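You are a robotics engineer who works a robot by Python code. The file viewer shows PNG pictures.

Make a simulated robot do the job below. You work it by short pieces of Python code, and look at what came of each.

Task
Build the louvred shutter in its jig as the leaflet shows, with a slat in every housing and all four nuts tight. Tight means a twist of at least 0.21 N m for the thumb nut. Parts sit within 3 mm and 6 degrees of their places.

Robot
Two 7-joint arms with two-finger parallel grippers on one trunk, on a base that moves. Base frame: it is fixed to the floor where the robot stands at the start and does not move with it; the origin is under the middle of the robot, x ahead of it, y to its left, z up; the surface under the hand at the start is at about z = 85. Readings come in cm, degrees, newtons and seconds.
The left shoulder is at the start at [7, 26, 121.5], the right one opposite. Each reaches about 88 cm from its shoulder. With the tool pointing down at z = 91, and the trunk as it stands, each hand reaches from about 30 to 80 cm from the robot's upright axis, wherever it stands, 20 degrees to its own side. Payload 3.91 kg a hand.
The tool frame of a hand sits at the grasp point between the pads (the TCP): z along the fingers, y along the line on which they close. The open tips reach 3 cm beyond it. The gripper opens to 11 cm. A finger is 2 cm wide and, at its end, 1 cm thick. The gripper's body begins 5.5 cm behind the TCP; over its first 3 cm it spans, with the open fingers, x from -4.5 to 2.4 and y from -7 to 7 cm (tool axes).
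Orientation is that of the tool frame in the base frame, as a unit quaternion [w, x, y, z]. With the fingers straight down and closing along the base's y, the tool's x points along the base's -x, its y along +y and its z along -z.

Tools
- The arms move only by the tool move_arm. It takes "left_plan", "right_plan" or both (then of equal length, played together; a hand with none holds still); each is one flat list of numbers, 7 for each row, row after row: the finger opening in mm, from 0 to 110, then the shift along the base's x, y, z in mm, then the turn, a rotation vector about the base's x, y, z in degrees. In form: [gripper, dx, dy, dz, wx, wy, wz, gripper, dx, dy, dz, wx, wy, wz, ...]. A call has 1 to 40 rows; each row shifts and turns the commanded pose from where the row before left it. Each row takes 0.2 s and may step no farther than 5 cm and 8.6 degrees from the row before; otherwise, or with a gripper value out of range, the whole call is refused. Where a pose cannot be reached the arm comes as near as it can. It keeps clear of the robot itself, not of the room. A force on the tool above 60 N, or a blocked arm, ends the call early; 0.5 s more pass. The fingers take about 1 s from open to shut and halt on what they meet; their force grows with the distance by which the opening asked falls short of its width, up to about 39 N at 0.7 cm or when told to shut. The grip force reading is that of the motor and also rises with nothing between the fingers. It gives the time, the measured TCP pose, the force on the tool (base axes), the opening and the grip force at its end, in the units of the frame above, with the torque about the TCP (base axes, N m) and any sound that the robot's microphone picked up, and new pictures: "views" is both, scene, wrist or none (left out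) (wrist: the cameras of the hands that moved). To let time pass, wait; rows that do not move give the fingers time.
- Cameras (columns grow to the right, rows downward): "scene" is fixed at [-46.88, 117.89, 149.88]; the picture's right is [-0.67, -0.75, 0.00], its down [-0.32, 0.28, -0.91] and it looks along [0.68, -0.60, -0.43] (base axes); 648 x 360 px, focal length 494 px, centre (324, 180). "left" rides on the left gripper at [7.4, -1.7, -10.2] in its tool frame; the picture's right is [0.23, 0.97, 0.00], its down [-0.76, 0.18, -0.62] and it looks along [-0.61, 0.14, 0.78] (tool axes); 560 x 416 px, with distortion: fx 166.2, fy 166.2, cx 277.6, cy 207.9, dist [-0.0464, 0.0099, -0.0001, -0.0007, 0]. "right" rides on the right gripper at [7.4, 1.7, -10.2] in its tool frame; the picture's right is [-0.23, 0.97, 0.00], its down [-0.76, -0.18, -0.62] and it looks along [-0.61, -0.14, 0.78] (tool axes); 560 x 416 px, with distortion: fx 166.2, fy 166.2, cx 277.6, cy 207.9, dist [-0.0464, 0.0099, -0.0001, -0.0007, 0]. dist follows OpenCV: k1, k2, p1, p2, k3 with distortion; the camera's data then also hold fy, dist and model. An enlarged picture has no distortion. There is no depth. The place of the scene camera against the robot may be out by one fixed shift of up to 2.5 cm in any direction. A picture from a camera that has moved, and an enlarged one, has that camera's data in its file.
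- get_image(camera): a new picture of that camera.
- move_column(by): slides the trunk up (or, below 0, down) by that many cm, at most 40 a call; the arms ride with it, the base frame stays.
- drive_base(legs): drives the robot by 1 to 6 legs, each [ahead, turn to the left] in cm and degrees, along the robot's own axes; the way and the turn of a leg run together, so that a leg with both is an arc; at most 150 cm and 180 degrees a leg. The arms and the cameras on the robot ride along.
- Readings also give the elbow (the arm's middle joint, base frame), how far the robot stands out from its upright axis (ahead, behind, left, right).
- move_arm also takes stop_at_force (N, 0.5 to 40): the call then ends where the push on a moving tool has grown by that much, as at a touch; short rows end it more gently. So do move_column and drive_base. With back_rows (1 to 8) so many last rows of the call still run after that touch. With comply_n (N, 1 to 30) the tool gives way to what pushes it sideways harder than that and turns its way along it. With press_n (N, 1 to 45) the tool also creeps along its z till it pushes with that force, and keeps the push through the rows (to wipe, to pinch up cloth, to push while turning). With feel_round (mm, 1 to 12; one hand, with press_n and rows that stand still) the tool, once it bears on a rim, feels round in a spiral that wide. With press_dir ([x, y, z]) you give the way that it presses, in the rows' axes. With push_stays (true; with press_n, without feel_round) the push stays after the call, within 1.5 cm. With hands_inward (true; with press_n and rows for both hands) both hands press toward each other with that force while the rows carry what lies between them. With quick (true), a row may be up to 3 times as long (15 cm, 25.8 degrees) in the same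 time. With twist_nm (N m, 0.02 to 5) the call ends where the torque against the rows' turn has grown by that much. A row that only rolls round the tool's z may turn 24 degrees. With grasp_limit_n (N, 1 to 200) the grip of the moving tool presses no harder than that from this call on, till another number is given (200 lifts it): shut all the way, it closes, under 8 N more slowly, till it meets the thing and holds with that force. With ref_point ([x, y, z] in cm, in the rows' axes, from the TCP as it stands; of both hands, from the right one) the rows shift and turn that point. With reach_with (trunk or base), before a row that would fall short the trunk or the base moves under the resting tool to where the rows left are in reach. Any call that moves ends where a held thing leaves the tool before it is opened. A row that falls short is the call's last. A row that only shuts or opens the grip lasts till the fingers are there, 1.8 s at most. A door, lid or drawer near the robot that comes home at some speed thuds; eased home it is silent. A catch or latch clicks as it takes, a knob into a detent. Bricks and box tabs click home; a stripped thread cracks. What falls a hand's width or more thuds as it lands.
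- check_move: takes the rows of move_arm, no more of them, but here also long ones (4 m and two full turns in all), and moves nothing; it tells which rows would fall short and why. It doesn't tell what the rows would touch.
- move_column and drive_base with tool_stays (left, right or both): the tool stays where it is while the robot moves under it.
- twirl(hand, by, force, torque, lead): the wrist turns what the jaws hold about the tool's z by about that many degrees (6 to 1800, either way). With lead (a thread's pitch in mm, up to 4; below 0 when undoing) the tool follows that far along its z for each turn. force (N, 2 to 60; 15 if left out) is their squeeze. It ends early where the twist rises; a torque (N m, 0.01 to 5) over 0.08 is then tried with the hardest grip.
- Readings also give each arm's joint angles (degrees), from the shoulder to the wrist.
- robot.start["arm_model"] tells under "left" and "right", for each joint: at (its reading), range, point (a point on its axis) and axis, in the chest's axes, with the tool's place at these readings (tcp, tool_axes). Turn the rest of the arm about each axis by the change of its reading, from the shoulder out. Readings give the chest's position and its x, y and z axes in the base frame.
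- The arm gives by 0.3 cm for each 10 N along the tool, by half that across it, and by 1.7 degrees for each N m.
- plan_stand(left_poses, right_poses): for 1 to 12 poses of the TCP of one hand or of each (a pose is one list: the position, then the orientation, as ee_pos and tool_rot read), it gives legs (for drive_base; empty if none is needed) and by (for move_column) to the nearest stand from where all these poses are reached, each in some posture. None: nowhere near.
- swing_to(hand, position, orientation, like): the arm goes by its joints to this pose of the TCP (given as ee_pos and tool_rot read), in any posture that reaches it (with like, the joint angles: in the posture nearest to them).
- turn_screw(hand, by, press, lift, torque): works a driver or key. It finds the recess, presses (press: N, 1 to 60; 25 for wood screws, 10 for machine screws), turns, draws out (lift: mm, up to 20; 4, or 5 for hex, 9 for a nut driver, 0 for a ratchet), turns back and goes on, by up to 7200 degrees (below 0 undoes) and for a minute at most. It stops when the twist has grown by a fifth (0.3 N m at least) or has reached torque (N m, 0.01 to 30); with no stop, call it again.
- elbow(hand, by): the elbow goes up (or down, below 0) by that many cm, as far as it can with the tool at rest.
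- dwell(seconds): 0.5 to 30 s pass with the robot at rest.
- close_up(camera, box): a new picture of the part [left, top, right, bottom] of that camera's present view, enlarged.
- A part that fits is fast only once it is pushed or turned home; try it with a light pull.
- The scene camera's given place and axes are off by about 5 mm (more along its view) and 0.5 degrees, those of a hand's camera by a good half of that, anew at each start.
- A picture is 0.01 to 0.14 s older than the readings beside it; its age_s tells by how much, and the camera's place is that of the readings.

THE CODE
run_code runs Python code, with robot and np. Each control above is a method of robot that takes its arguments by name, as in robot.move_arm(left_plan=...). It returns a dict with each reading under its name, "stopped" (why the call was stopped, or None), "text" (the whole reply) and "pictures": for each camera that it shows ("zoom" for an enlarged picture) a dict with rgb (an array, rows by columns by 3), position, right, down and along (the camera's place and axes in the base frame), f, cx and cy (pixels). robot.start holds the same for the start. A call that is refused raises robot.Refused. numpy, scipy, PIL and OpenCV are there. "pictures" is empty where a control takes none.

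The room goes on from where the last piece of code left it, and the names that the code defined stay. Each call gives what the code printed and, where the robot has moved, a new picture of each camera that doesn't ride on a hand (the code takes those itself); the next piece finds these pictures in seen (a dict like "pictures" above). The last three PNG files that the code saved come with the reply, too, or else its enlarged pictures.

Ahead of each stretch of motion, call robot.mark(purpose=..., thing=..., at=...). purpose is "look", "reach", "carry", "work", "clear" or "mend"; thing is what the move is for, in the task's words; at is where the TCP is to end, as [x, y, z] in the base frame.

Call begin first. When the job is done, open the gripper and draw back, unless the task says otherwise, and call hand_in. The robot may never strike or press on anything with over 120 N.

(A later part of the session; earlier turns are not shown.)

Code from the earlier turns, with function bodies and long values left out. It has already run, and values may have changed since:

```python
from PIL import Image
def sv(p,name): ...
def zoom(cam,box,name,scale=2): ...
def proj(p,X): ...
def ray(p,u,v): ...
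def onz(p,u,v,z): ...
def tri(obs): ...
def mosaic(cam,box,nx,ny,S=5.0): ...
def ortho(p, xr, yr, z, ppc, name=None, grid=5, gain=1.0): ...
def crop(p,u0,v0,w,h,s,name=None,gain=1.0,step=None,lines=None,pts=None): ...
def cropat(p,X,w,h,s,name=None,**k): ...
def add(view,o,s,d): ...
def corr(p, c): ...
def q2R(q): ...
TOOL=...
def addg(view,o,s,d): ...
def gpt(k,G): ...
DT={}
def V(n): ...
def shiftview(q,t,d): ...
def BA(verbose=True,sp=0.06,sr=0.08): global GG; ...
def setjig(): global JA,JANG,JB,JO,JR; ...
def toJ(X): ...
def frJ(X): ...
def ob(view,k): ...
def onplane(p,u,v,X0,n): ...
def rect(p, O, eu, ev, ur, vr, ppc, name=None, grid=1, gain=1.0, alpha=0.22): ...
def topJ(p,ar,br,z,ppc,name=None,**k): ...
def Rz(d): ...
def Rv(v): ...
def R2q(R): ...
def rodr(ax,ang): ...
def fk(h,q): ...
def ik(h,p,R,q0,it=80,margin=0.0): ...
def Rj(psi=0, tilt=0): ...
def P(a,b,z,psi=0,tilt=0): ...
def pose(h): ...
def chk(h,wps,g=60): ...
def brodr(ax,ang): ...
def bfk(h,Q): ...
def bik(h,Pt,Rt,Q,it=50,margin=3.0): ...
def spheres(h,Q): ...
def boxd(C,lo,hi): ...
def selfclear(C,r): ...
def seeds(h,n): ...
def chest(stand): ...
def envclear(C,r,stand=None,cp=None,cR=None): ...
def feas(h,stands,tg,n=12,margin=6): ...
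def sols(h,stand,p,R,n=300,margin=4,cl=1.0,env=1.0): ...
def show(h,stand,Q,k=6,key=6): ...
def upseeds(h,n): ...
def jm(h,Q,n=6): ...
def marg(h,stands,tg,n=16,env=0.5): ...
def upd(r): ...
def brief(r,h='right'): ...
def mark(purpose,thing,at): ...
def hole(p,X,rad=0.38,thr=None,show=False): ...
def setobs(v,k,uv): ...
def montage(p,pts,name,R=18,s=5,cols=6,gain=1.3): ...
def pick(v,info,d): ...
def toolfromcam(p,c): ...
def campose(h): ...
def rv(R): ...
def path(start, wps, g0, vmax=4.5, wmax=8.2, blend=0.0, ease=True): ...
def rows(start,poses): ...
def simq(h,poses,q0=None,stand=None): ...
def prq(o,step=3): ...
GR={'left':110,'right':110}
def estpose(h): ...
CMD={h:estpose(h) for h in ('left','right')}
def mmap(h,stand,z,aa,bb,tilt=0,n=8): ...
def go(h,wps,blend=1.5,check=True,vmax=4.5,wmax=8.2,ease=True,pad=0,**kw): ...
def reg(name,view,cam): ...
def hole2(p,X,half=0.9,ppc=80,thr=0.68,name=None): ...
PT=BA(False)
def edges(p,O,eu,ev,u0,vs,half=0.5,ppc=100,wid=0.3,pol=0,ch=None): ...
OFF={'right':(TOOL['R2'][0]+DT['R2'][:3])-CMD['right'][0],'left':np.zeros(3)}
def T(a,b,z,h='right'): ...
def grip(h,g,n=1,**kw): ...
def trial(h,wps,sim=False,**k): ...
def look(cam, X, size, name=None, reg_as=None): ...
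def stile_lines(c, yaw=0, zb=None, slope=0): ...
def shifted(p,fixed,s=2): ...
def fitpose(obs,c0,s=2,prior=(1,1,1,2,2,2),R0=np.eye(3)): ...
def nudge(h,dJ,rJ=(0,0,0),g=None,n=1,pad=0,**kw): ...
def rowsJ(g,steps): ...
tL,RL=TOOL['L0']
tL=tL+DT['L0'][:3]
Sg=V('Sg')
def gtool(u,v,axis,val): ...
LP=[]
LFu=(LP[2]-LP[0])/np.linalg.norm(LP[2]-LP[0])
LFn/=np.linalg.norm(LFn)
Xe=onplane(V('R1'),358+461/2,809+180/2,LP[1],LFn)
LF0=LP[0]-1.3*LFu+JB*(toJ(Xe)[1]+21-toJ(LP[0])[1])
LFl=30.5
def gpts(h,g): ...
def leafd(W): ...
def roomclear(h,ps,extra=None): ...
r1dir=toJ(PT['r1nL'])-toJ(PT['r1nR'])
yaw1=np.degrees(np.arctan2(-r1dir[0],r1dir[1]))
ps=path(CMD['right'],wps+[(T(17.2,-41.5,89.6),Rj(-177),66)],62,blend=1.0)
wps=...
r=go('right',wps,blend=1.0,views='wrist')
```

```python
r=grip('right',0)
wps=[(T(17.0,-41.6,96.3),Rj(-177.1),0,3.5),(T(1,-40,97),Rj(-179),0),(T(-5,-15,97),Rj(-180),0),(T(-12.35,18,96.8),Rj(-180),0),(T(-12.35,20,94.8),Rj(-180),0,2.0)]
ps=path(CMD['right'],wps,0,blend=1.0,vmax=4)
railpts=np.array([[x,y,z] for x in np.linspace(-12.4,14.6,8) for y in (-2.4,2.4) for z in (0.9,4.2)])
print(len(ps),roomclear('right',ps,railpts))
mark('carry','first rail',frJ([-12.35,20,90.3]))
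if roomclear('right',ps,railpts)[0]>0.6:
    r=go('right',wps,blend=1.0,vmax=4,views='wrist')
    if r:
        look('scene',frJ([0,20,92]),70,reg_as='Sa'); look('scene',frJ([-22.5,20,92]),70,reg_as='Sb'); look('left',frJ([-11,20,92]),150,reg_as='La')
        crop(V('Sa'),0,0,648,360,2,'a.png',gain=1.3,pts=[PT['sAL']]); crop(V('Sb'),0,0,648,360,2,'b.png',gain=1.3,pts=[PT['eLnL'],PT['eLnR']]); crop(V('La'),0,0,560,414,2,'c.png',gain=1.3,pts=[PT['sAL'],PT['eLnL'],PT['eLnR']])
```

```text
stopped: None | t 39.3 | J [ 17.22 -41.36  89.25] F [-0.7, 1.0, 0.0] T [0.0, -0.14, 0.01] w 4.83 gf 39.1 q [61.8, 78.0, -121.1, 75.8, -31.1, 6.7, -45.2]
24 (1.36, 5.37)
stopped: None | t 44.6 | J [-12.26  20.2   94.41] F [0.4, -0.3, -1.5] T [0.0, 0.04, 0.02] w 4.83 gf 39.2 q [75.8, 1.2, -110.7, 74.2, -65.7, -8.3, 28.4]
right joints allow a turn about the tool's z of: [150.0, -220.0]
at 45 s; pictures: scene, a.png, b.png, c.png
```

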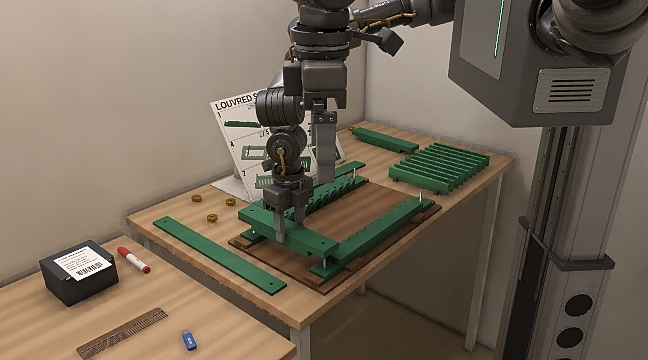

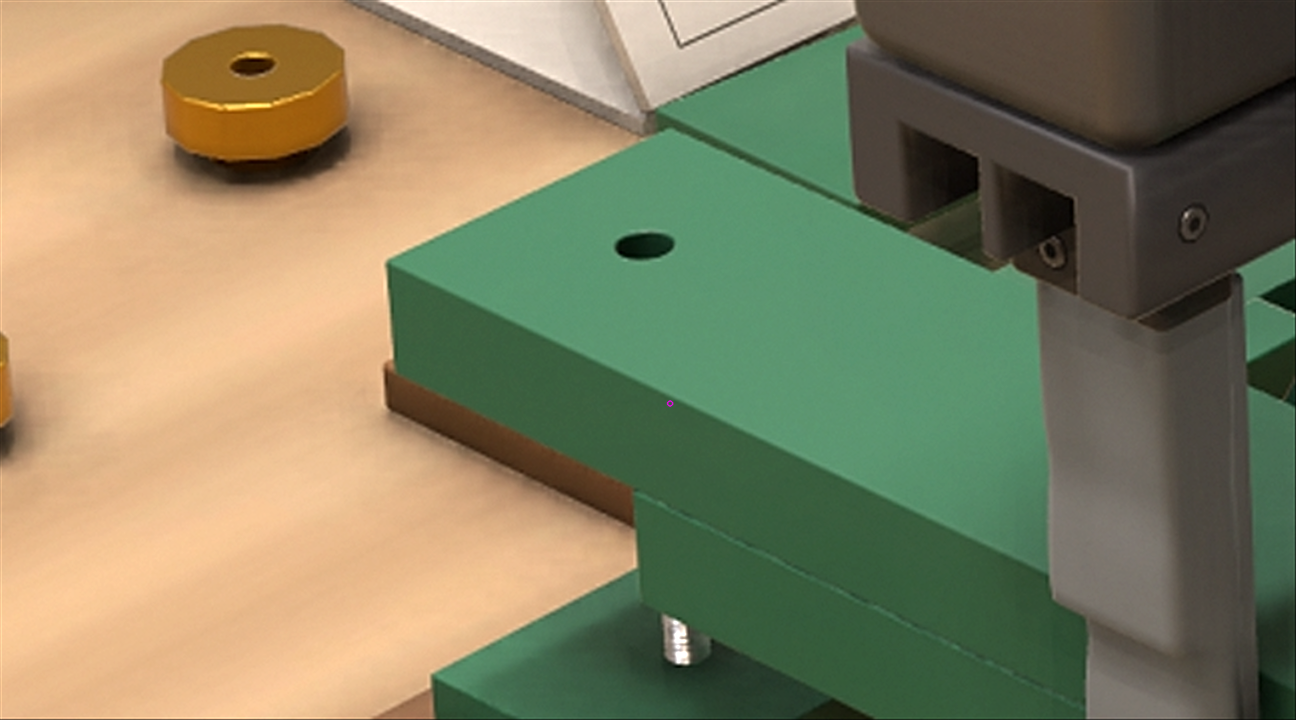

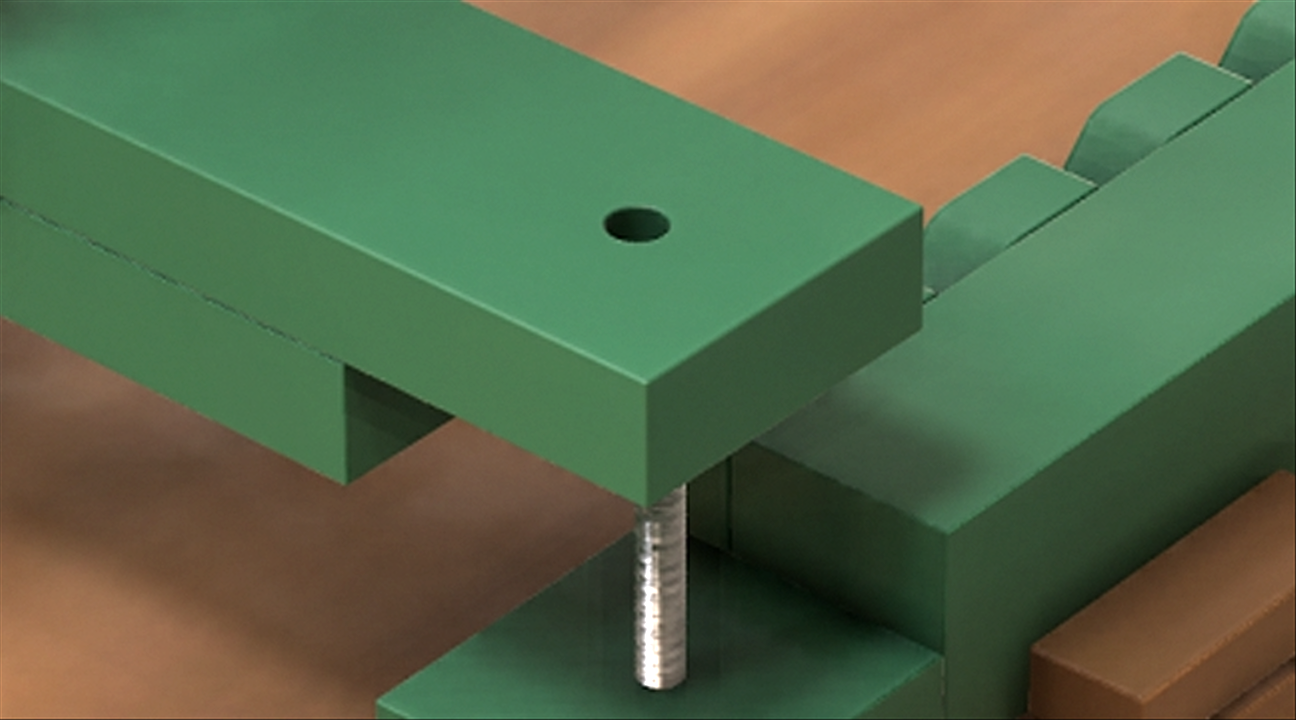

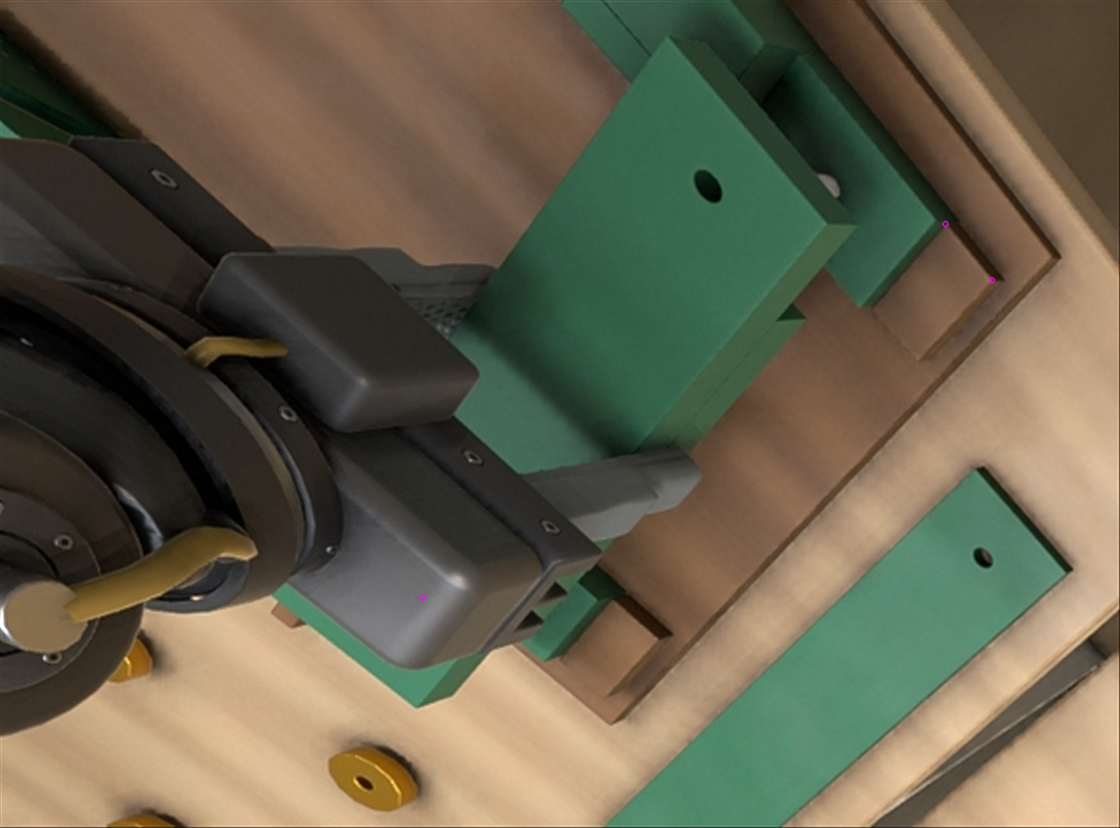

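```python
Sa=shifted(V('Sa'),[('nut2',(252,64))]); Sb=shifted(V('Sb'),[('nLfL',(1030,651))]); La=shifted(V('La'),[('eLnL',(992,280)),('eLnR',(945,224)),('cBhn',(983,558)),('nut1',(365,783))])
H=11.215;E=13.45;Wd=2.415
obs=[(Sa,(H,0,0),(645,245)),(Sa,(E,Wd,0),(387,263)),(Sa,(E,-Wd,0),(672,129)),(Sb,(-H,0,0),(637,224)),(Sb,(-E,Wd,0),(647,383)),(Sb,(-E,-Wd,0),(922,207)),(La,(-H,0,0),(708,186)),(La,(-E,Wd,0),(828,222)),(La,(-E,-Wd,0),(669,36)),(La,(E,Wd,0),(418,707))]
cs,rs=fitpose(obs,np.array([-11.22,20,93.8]),prior=(1,1,1,0.4,1,2))
for m in [(H,0,-1.65),(-H,0,-1.65)]: print(m,(cs+Rv(rs)@np.array(m)).round(2))
print('near stud base',toJ(onz(Sb,661/2,678/2,87.68)).round(2),'far stud base',toJ(onz(Sa,686/2,654/2,87.68)).round(2),'step',toJ(onz(Sb,947/2,535/2,89.37)).round(2))
print(toJ(estpose('right')[0]).round(2),toJ(CMD['right'][0]).round(2),JR.T@rv(estpose('right')[1]@CMD['right'][1].T))
```

```text
shift [-0.  -0.5]
  shift [-1.5 -0.1]
  shift [0.7 0.2]
pos [-11.07  20.12  93.8 ] rot(a,b,z) [ 0.08  0.26 -0.31] sd [0.03 0.03 0.02 0.22 0.05 0.05]
res [[0.6, 1.2], [0.0, -0.4], [-0.8, 0.0], [-0.4, 0.2], [-0.2, 0.1], [0.3, -0.5], [0.8, -0.4], [0.3, 0.1], [-0.2, -1.0], [-1.1, 0.3]]
(11.215, 0, -1.65) [ 0.14 20.06 92.1 ]
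(-11.215, 0, -1.65) [-22.29  20.18  92.2 ]
near stud base [-22.53  20.04  87.68] far stud base [ 0.05 19.96 87.68] step [-24.78  17.55  89.37]
[-12.32  20.16  94.54] [-12.35  20.    94.7 ] [0.47047839 0.04467184 0.08588143]
at 45 s; pictures: none, as the robot has not moved
```

```python
rw=rowsJ(0,[((-0.16,-0.12,-0.1),(0,-0.2,0.15)),((0,0,-0.2),(0,0,0)),((0,0,-0.3),(0,0,0)),((0,0,-0.3),(0,0,0))]+[((0,0,-0.45),(0,0,0))]*7+[((0,0,-0.2),(0,0,0))]*4)
r=upd(robot.move_arm(right_plan=rw,stop_at_force=9)); brief(r)
CMD['right']=estpose('right'); print(toJ(CMD['right'][0]))
look('scene',frJ([0,20,89]),90,reg_as='Sa'); look('scene',frJ([-22.5,20,89]),90,reg_as='Sb')
crop(V('Sa'),0,0,648,360,2,'a.png',gain=1.3); crop(V('Sb'),0,0,648,360,2,'b.png',gain=1.3);
```

```text
stopped: stopped in row 11 (right hand): the force on the tool changed by as much as was asked; the commanded pose now lies on the row's line, as far along as the tool got | t 47.3 | J [-12.44  20.07  91.87] F [0.4, 2.3, -1.9] T [0.0, 0.05, 0.03] w 4.83 gf 39.1 q [73.0, -0.1, -112.1, 69.8, -63.8, -8.7, 25.7]
[-12.48064577  20.07258266  91.86818682]
at 47 s; pictures: scene, a.png, b.png
```

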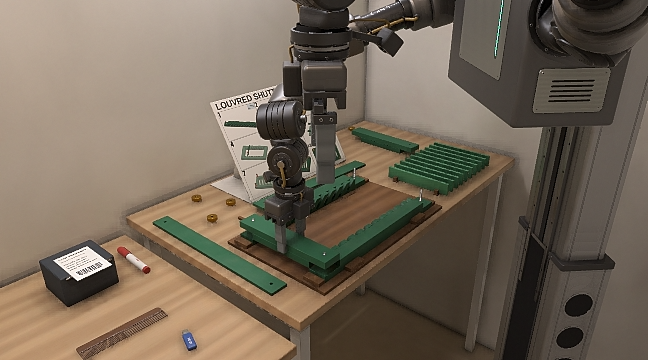

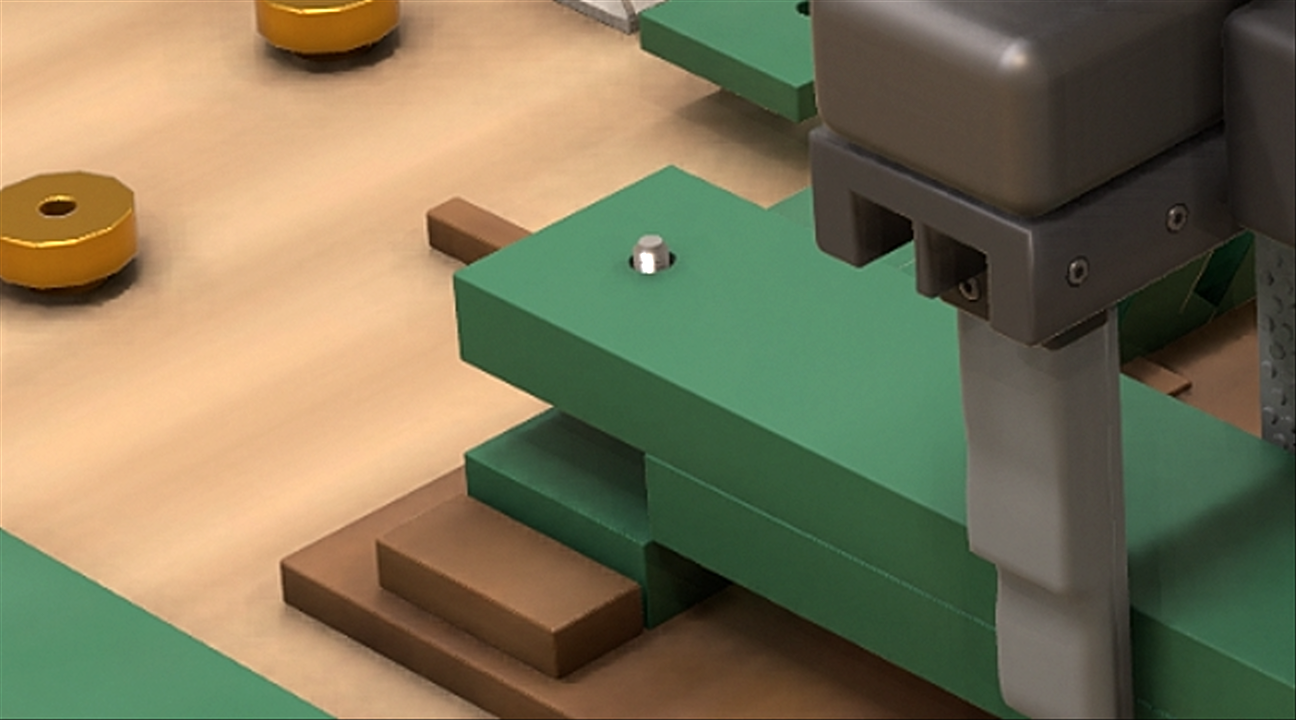

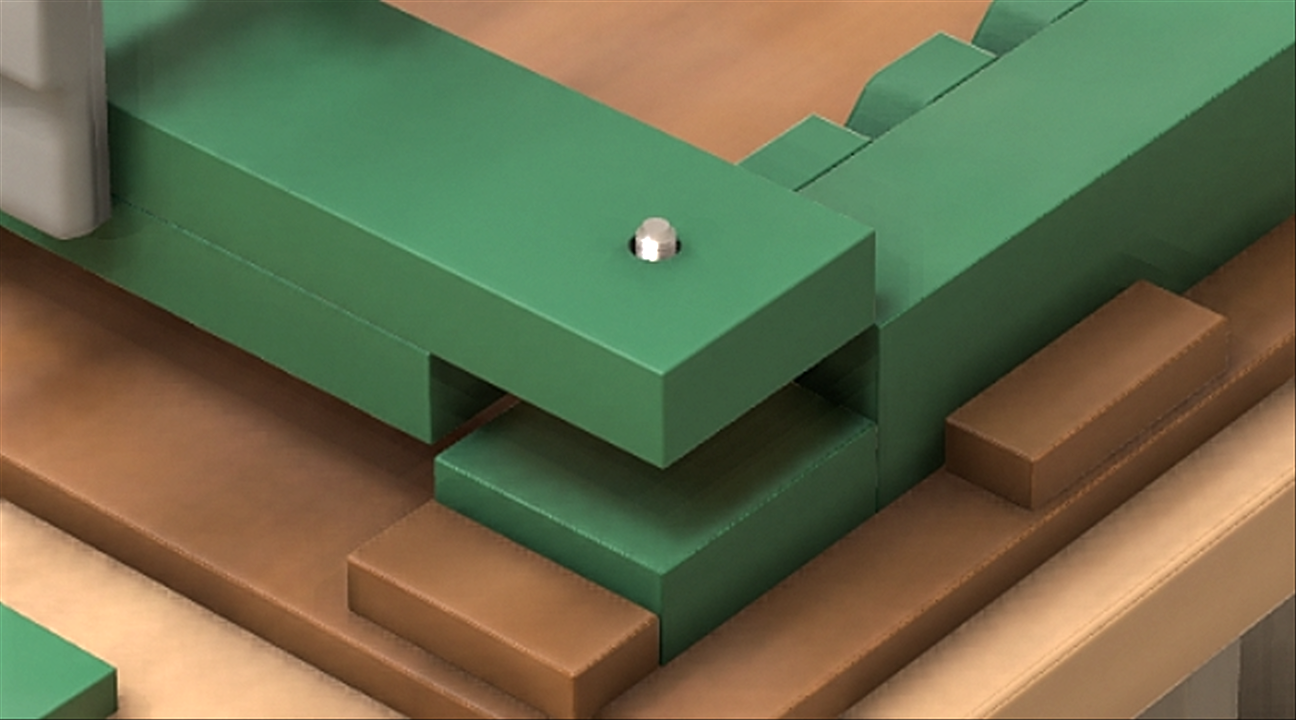

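```python
rw=rowsJ(0,[((-0.02,0.09,0.0),(0,0,0)),((0,0,-0.15),(0,0,0)),((0,0,-0.25),(0,0,0))]+[((0,0,-0.4),(0,0,0))]*3+[((0,0,-0.2),(0,0,0))]*4)
r=upd(robot.move_arm(right_plan=rw,stop_at_force=9)); brief(r)
CMD['right']=estpose('right'); print(toJ(CMD['right'][0]))
look('scene',frJ([0,20,89]),90,reg_as='Sa'); look('scene',frJ([-22.5,20,89]),90,reg_as='Sb')
crop(V('Sa'),0,0,648,360,2,'a.png',gain=1.3); crop(V('Sb'),0,0,648,360,2,'b.png',gain=1.3);
```

```text
stopped: stopped in row 4 (right hand): the force on the tool changed by as much as was asked; the commanded pose now lies on the row's line, as far along as the tool got | t 48.7 | J [-12.45  20.12  91.82] F [0.0, 0.0, -1.7] T [0.01, 0.03, 0.0] w 4.83 gf 38.4 q [72.9, -0.3, -112.1, 69.4, -64.0, -8.8, 25.7]
[-12.42593543  20.03041778  91.83310934]
at 49 s; pictures: scene, a.png, b.png
```

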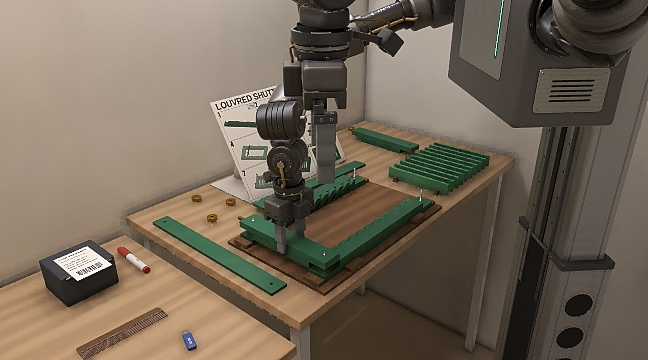

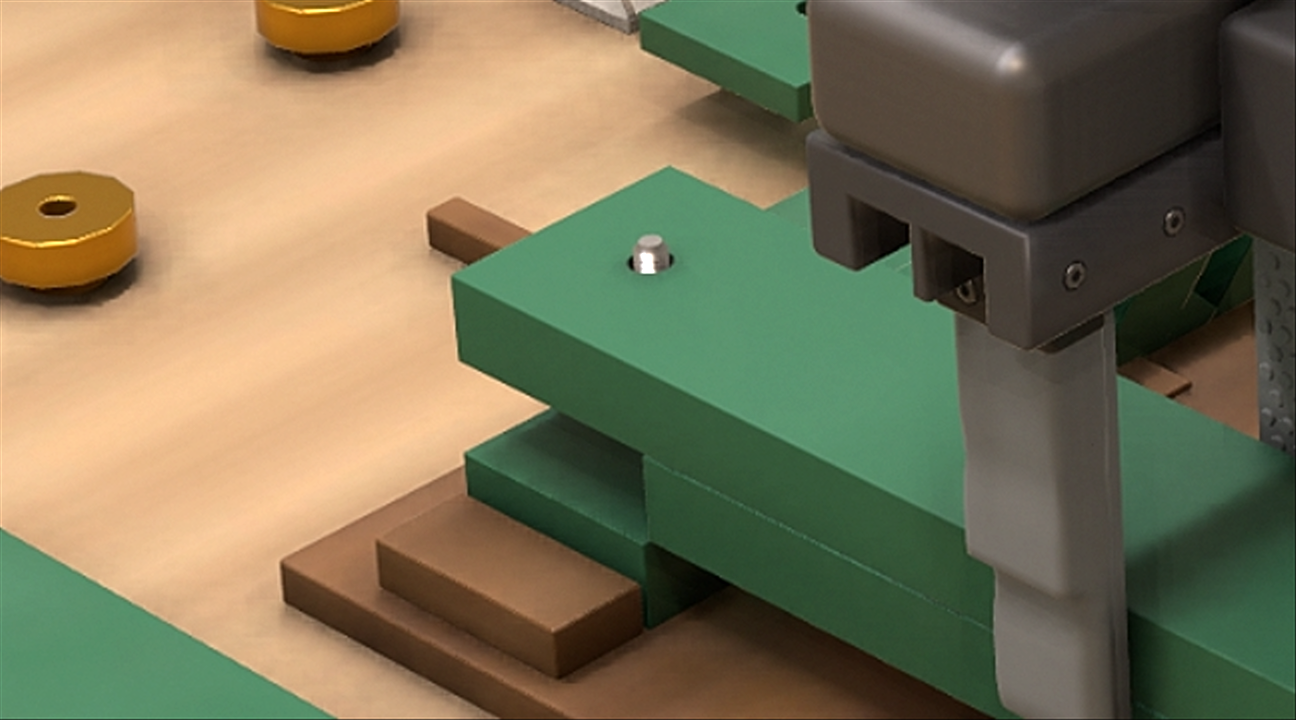

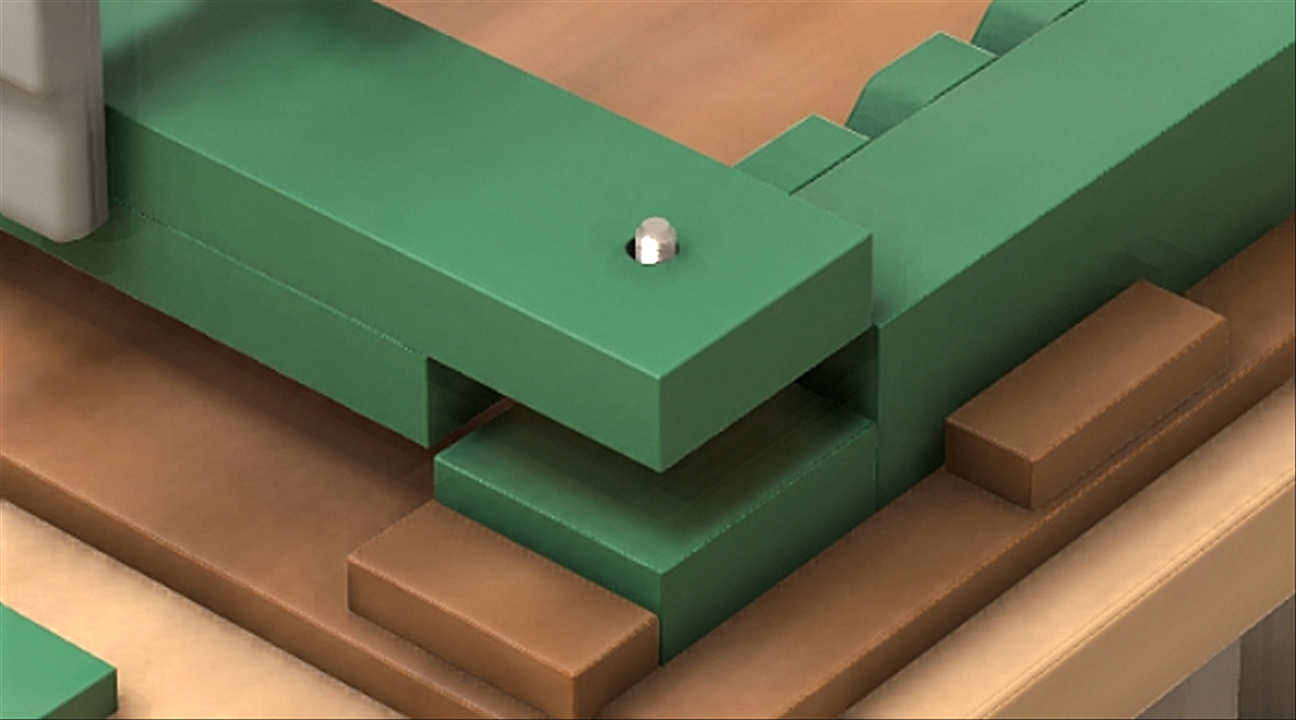

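```python
rw=rowsJ(0,[((-0.11,0.01,0.03),(0,0,0)),((0,0,-0.1),(0,0,0)),((0,0,-0.25),(0,0,0))]+[((0,0,-0.4),(0,0,0))]*3+[((0,0,-0.2),(0,0,0))]*4)
r=upd(robot.move_arm(right_plan=rw,stop_at_force=9)); brief(r)
CMD['right']=estpose('right'); print(toJ(CMD['right'][0]))
look('scene',frJ([0,20,89]),90,reg_as='Sa'); look('scene',frJ([-22.5,20,89]),90,reg_as='Sb')
crop(V('Sa'),0,0,648,360,2,'a.png',gain=1.3); crop(V('Sb'),0,0,648,360,2,'b.png',gain=1.3);
```

```text
stopped: stopped in row 10 (right hand): the force on the tool changed by as much as was asked; the commanded pose now lies on the row's line, as far along as the tool got | t 51.2 | J [-12.58  20.19  90.1 ] F [0.3, 0.1, -0.7] T [-0.02, -0.02, -0.02] w 4.83 gf 38.7 q [71.1, -1.0, -112.8, 66.7, -62.1, -9.1, 23.8]
[-12.6291797   20.21320804  90.15163388]
at 51 s; pictures: scene, a.png, b.png
```

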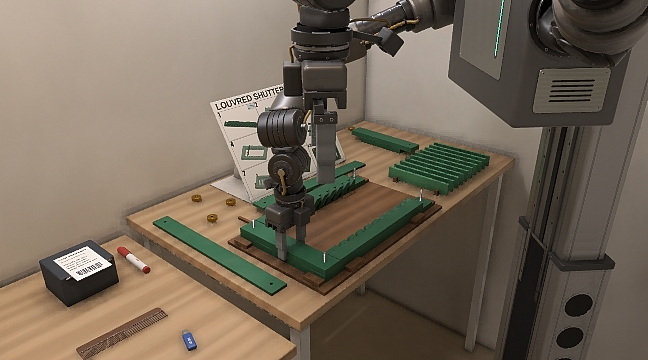

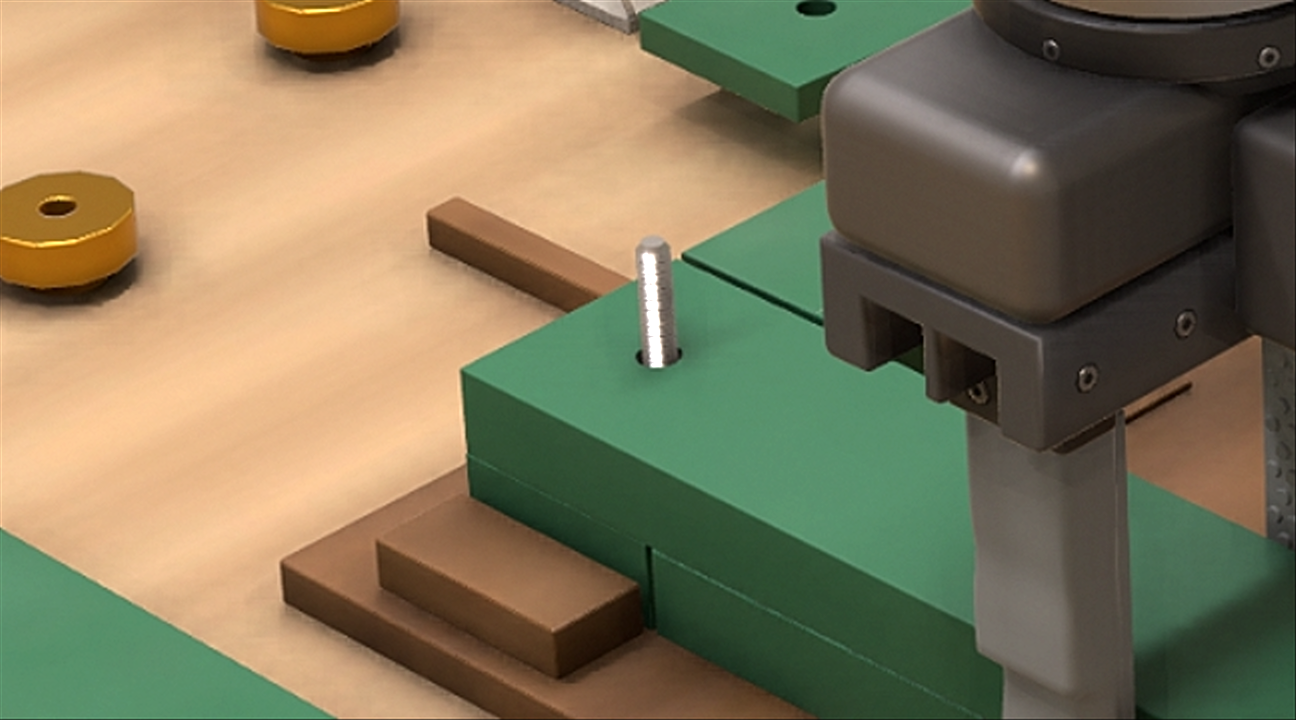

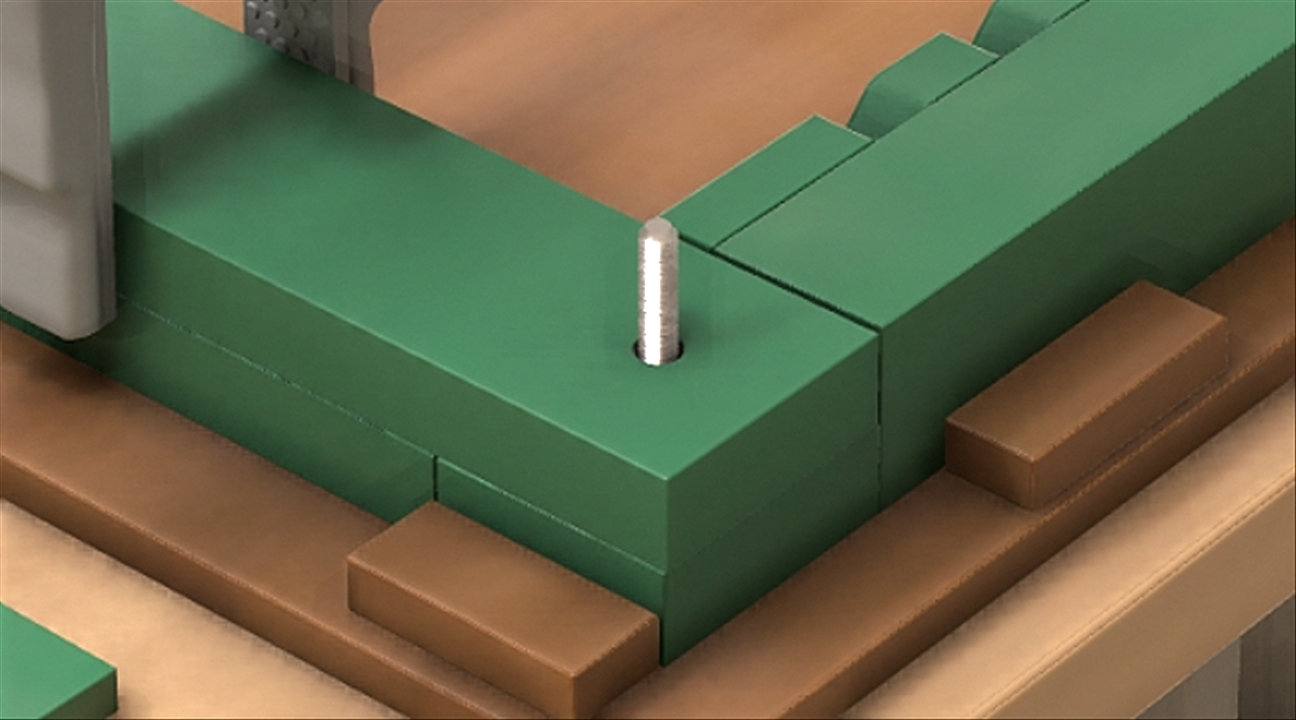

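```python
d2=toJ(PT['r2hf'])-toJ(PT['r2hn']); yaw2=np.degrees(np.arctan2(d2[1],d2[0])); c2=(toJ(PT['r2hf'])+toJ(PT['r2hn']))/2; g2=c2+d2/np.linalg.norm(d2)*1.0; print(yaw2,c2,g2)
OFF['right']=JR@np.array([0,0,0.05])
wps=[(T(-12.4,20,97),Rj(-180),68,3.5),(T(-2,-5,99),Rj(-180),70),(T(6,-32,100),Rj(-181),70),(T(g2[0],g2[1],97),Rj(-180+yaw2),70),(T(g2[0],g2[1],88.9),Rj(-180+yaw2),66,2.8)]
ps=path(CMD['right'],wps,64,blend=1.0); print(len(ps),roomclear('right',ps))
w2=wps+[(T(g2[0],g2[1],95),Rj(-180+yaw2),0),(T(-8.5,-34,94.8),Rj(-180),0),(T(-10.2,-20,94.3),Rj(-180),0),(T(-10.2,-20,89.8),Rj(-180),0)]
c=chk('right',[(w[0],w[1]) for w in w2])['text']; print(c)
if 'short' not in c:
    mark('clear','first rail',frJ([-12.4,20,97]))
    r=grip('right',66)
    mark('reach','second rail',frJ([g2[0],g2[1],88.9]))
    r=go('right',wps,blend=1.0,views='wrist'); sv(r['pictures']['right'],'a.png')
```

```text
-3.4155607872302207 [ 12.86762144 -54.65360698  88.46369579] [ 13.86584506 -54.71318446  88.46404843]
24 (8.23, 12.65)
every row is in reach
stopped: None | t 51.7 | J [-12.57  20.22  90.08] F [0.0, 0.3, 0.4] T [0.03, 0.01, 0.02] w 6.57 gf 0.1 q [71.1, -1.0, -112.8, 66.7, -62.1, -9.1, 23.8]
stopped: None | t 57.0 | J [ 13.65 -54.76  88.9 ] F [-0.1, 1.0, -0.3] T [0.0, 0.01, 0.04] w 6.58 gf 0.1 q [53.0, 84.0, -130.8, 68.9, -13.1, 17.0, -42.0]
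right joints allow a turn about the tool's z of: [220.0, -130.0]
at 57 s; pictures: scene, a.png
```

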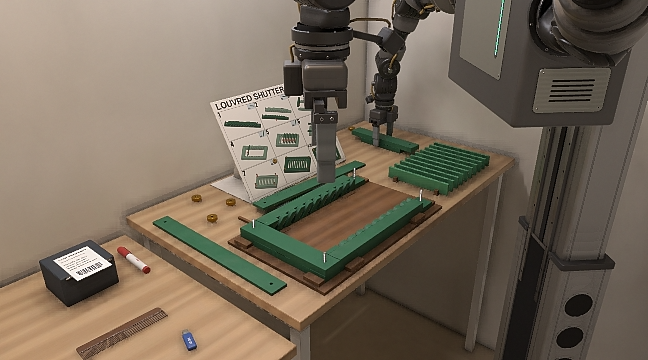

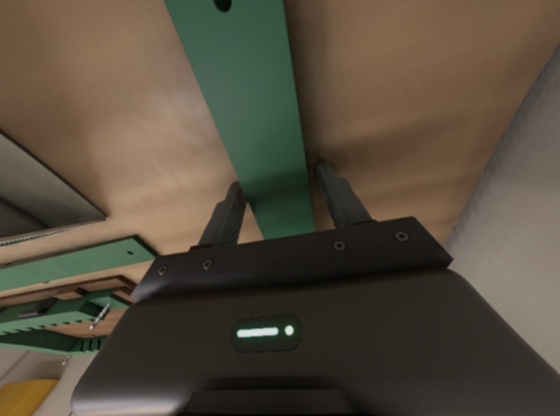

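```python
look('scene',frJ([0,-20,91]),80,reg_as='Sa0'); look('scene',frJ([-22.5,-20,91]),80,reg_as='Sb0')
r=grip('right',0)
wps=[(T(g2[0]-0.2,g2[1],95),Rj(-180+yaw2),0,3.5),(T(-9.2,-35,94.9),Rj(-180),0),(T(-10.35,-20,94.3),Rj(-180),0,3.5)]
mark('carry','second rail',frJ([-10.3,-20,89.8]))
r=go('right',wps,blend=1.0,vmax=4,views='wrist')
if r:
    look('scene',frJ([0,-20,91]),80,reg_as='Sa'); look('scene',frJ([-22.5,-20,91]),80,reg_as='Sb')
    Image.fromarray(np.vstack([crop(V('Sa0'),162,0,324,360,2,gain=1.3),crop(V('Sb0'),162,0,324,360,2,gain=1.3)])).save('a.png')
    Image.fromarray(np.vstack([crop(V('Sa'),0,0,648,360,2,gain=1.3),crop(V('Sb'),0,0,648,360,2,gain=1.3)])).save('b.png')
    reg('R5',mosaic('right',[0,0,560,260],5,3),'right'); crop(V('R5'),0,0,V('R5')['rgb'].shape[1],V('R5')['rgb'].shape[0],0.45,'c.png',gain=1.3)
```

```text
stopped: None | t 58.3 | J [ 13.74 -54.87  88.76] F [-1.2, -1.1, 0.2] T [0.02, -0.08, 0.0] w 4.9 gf 39.2 q [52.9, 83.9, -130.7, 68.8, -13.0, 17.0, -41.9]
stopped: stopped in row 7 (right hand): the held thing left the tool; the commanded pose is now the measured one | t 60.1 | J [  4.48 -47.01  94.93] F [0.3, -0.2, 0.2] T [-0.03, 0.02, 0.01] w 0.01 gf 30.6 q [56.5, 98.8, -118.0, 104.8, -29.0, -8.4, -43.5]
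right joints allow a turn about the tool's z of: [220.0, -130.0] | stopped in row 7 (right hand): the held thing left the tool; the commanded pose is now the measured one
at 60 s; pictures: scene, a.png, b.png, c.png
```

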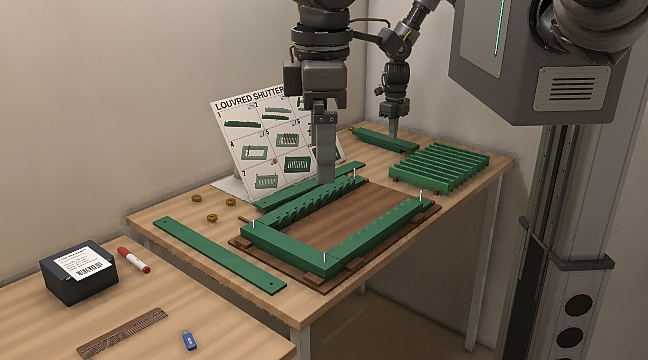

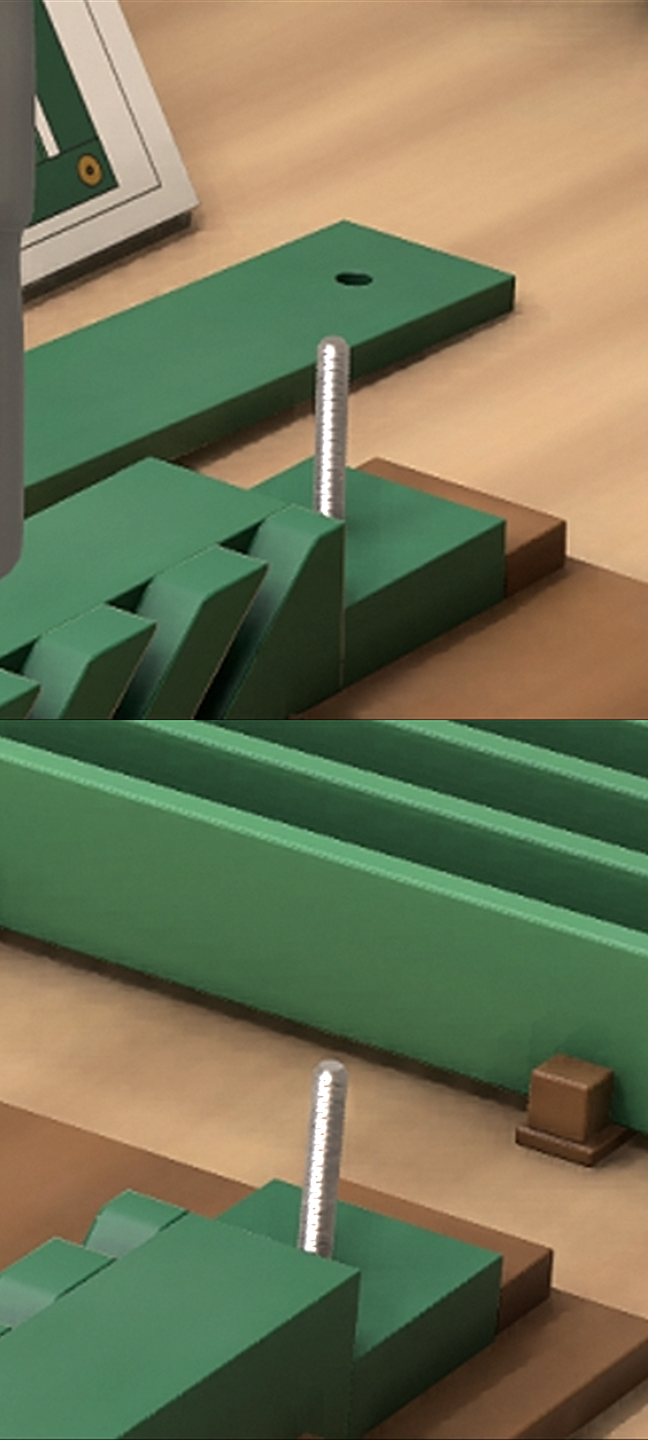

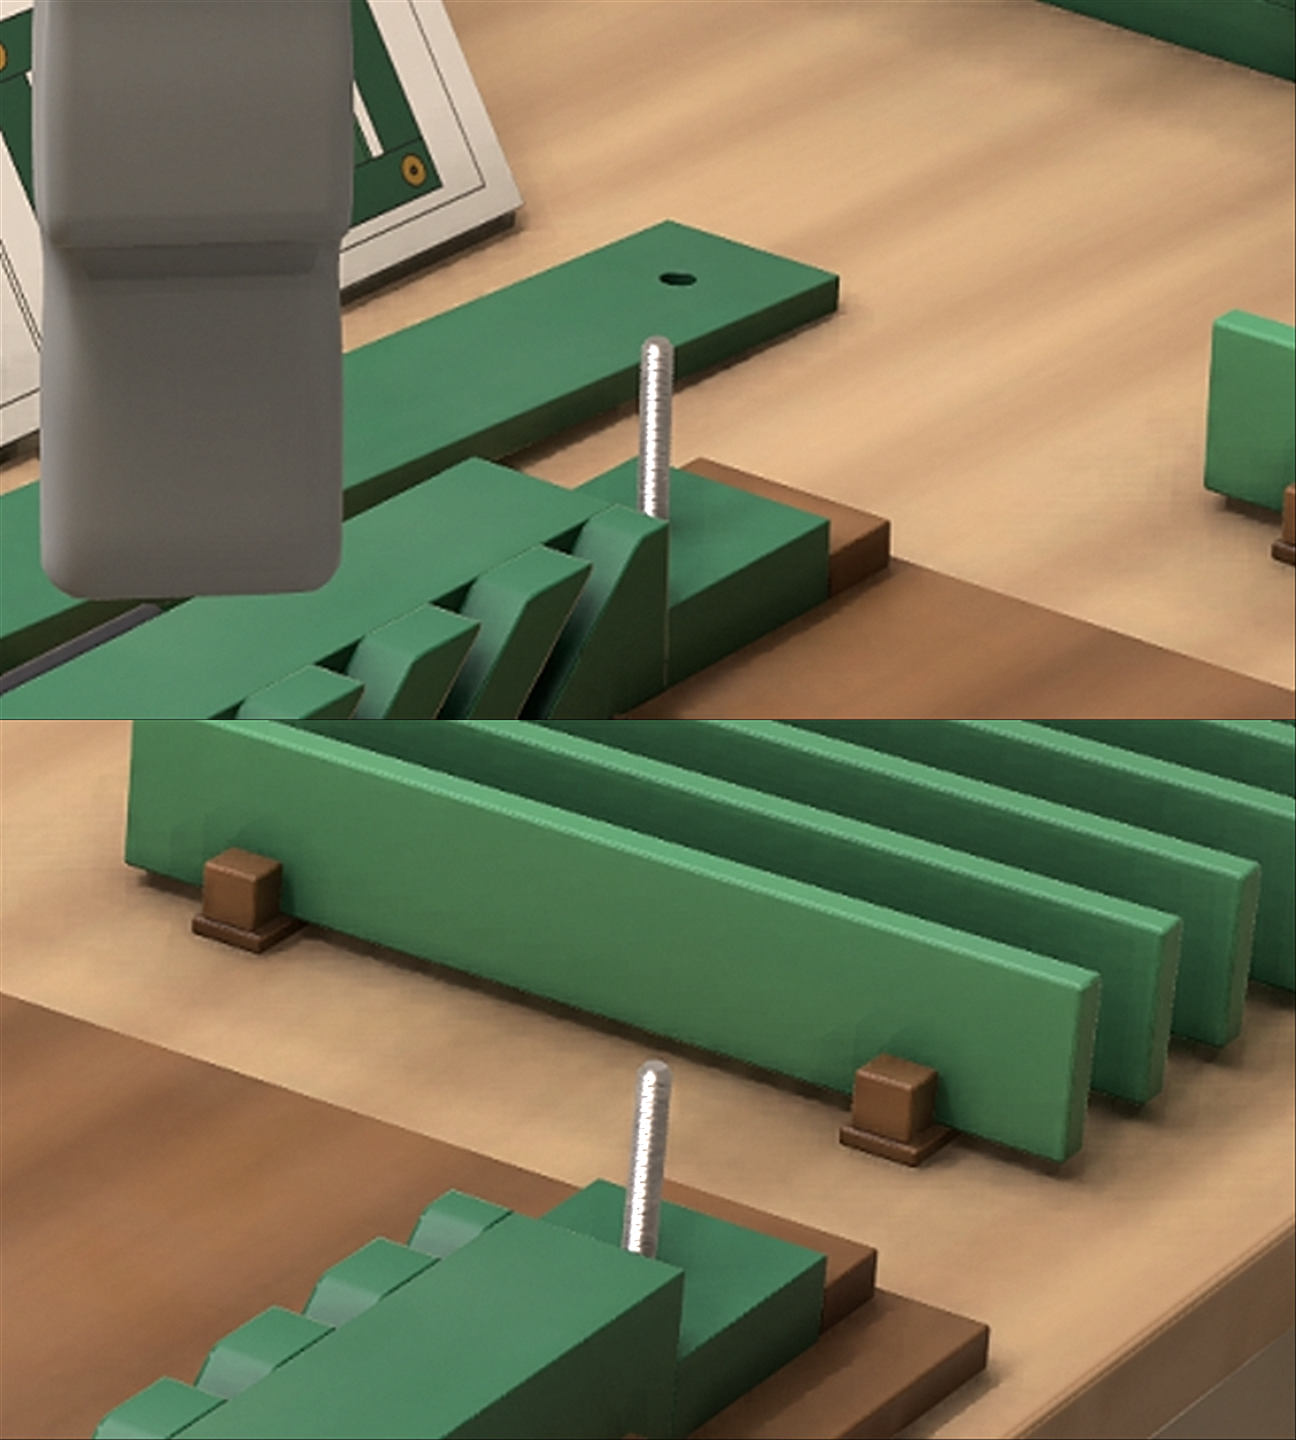

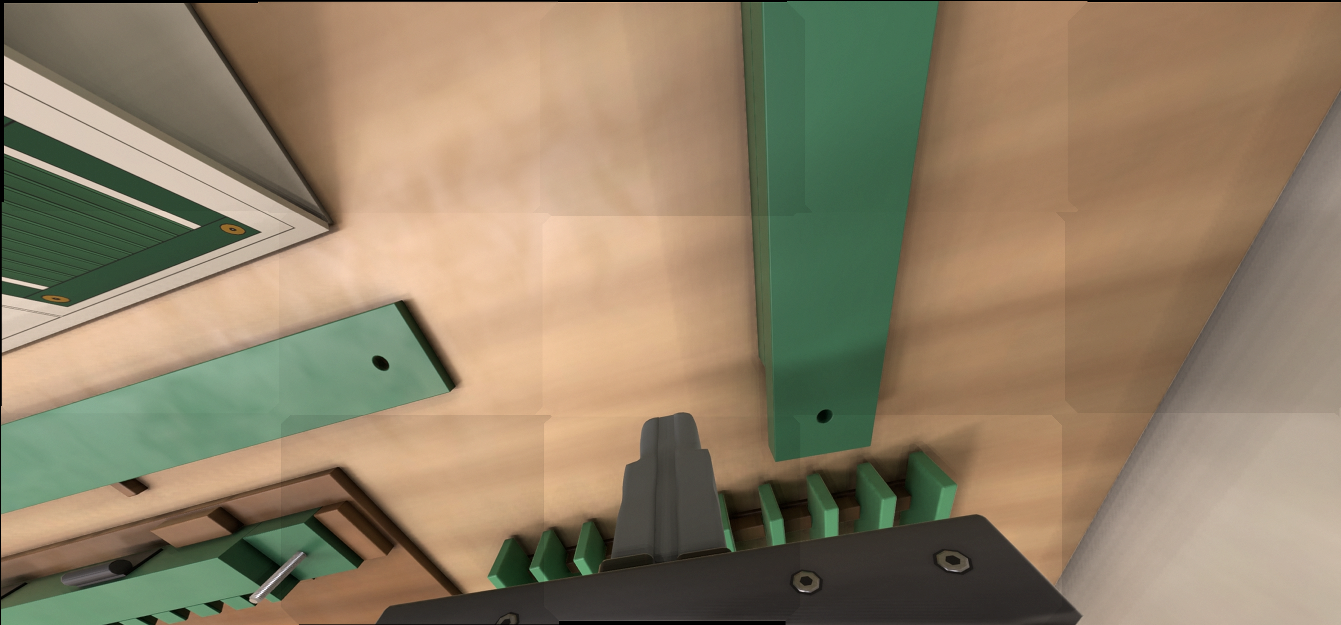

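```python
print(r['text'])
look('scene',frJ([12,-54,88]),110,reg_as='Sc'); 
for v in ['Sc','R5']:
    for k in ['r2hn','r2hf','cAhR']:
        try:
            h=hole2(V(v),PT[k],half=1.6)
            if h: print(v,k,toJ(h[2]).round(2),'was',toJ(PT[k]).round(2),round(h[1],2))
        except Exception as e: print(e)
crop(V('Sc'),0,0,648,360,2,'a.png',gain=1.3,pts=[PT['r2hn'],PT['r2hf'],PT['nut4']])
topJ(V('R5'),(-6,22),(-64,-44),88.47,36,'b.png',grid=1,gain=1.3);
```

```text
clock: 60.1
left_ee_pos: [-2.48, 79.14, 128.57]
left_tool_rot: [-0.001, -0.442, 0.897, 0.0]
left_contact_force: [-0.2, 0.4, -0.7]
left_wrist_torque: [0.03, -0.02, 0.01]
left_gripper_width: 10.99
left_finger_force: 0.1
left_joint angles: [124.9, 49.3, -113.0, 118.0, -83.5, 21.5, 155.4]
left_elbow: [-26.59, 77.96, 155.99]
right_ee_pos: [56.17, -4.73, 94.93]
right_tool_rot: [0.001, 0.999, 0.049, 0.002]
right_contact_force: [0.3, -0.2, 0.2]
right_wrist_torque: [-0.03, 0.02, 0.01]
right_gripper_width: 0.01
right_finger_force: 30.6
right_joint angles: [56.5, 98.8, -118.0, 104.8, -29.0, -8.4, -43.5]
right_elbow: [50.01, -13.97, 142.2]
right joints allow a turn about the tool's z of: [220.0, -130.0]
trunk travel left (down, up): [-92.7, 1.3]
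robot x, y, heading: [-2.8, 21.8, 52.3]
stands out: [50.5, 28.4, 60.2, 72.2]
chest position: [-2.69, 22.1, 141.62]
chest axes: [[0.6108, 0.7918, -0.0003], [-0.7918, 0.6108, 0.001], [0.001, -0.0003, 1.0]]
stopped in row 7 (right hand): the held thing left the tool; the commanded pose is now the measured one
Sc r2hn [  1.53 -53.96  88.46] was [  1.67 -53.99  88.46] 0.74
Sc r2hf [ 23.92 -55.46  88.47] was [ 24.06 -55.32  88.47] 0.74
Sc cAhR [  9.13 -32.89  86.  ] was [  9.15 -32.92  86.  ] 0.71
R5 r2hn [  1.76 -53.98  88.46] was [  1.67 -53.99  88.46] 0.72
R5 cAhR [  9.3  -33.05  86.  ] was [  9.15 -32.92  86.  ] 0.79
at 60 s; pictures: a.png, b.png
```

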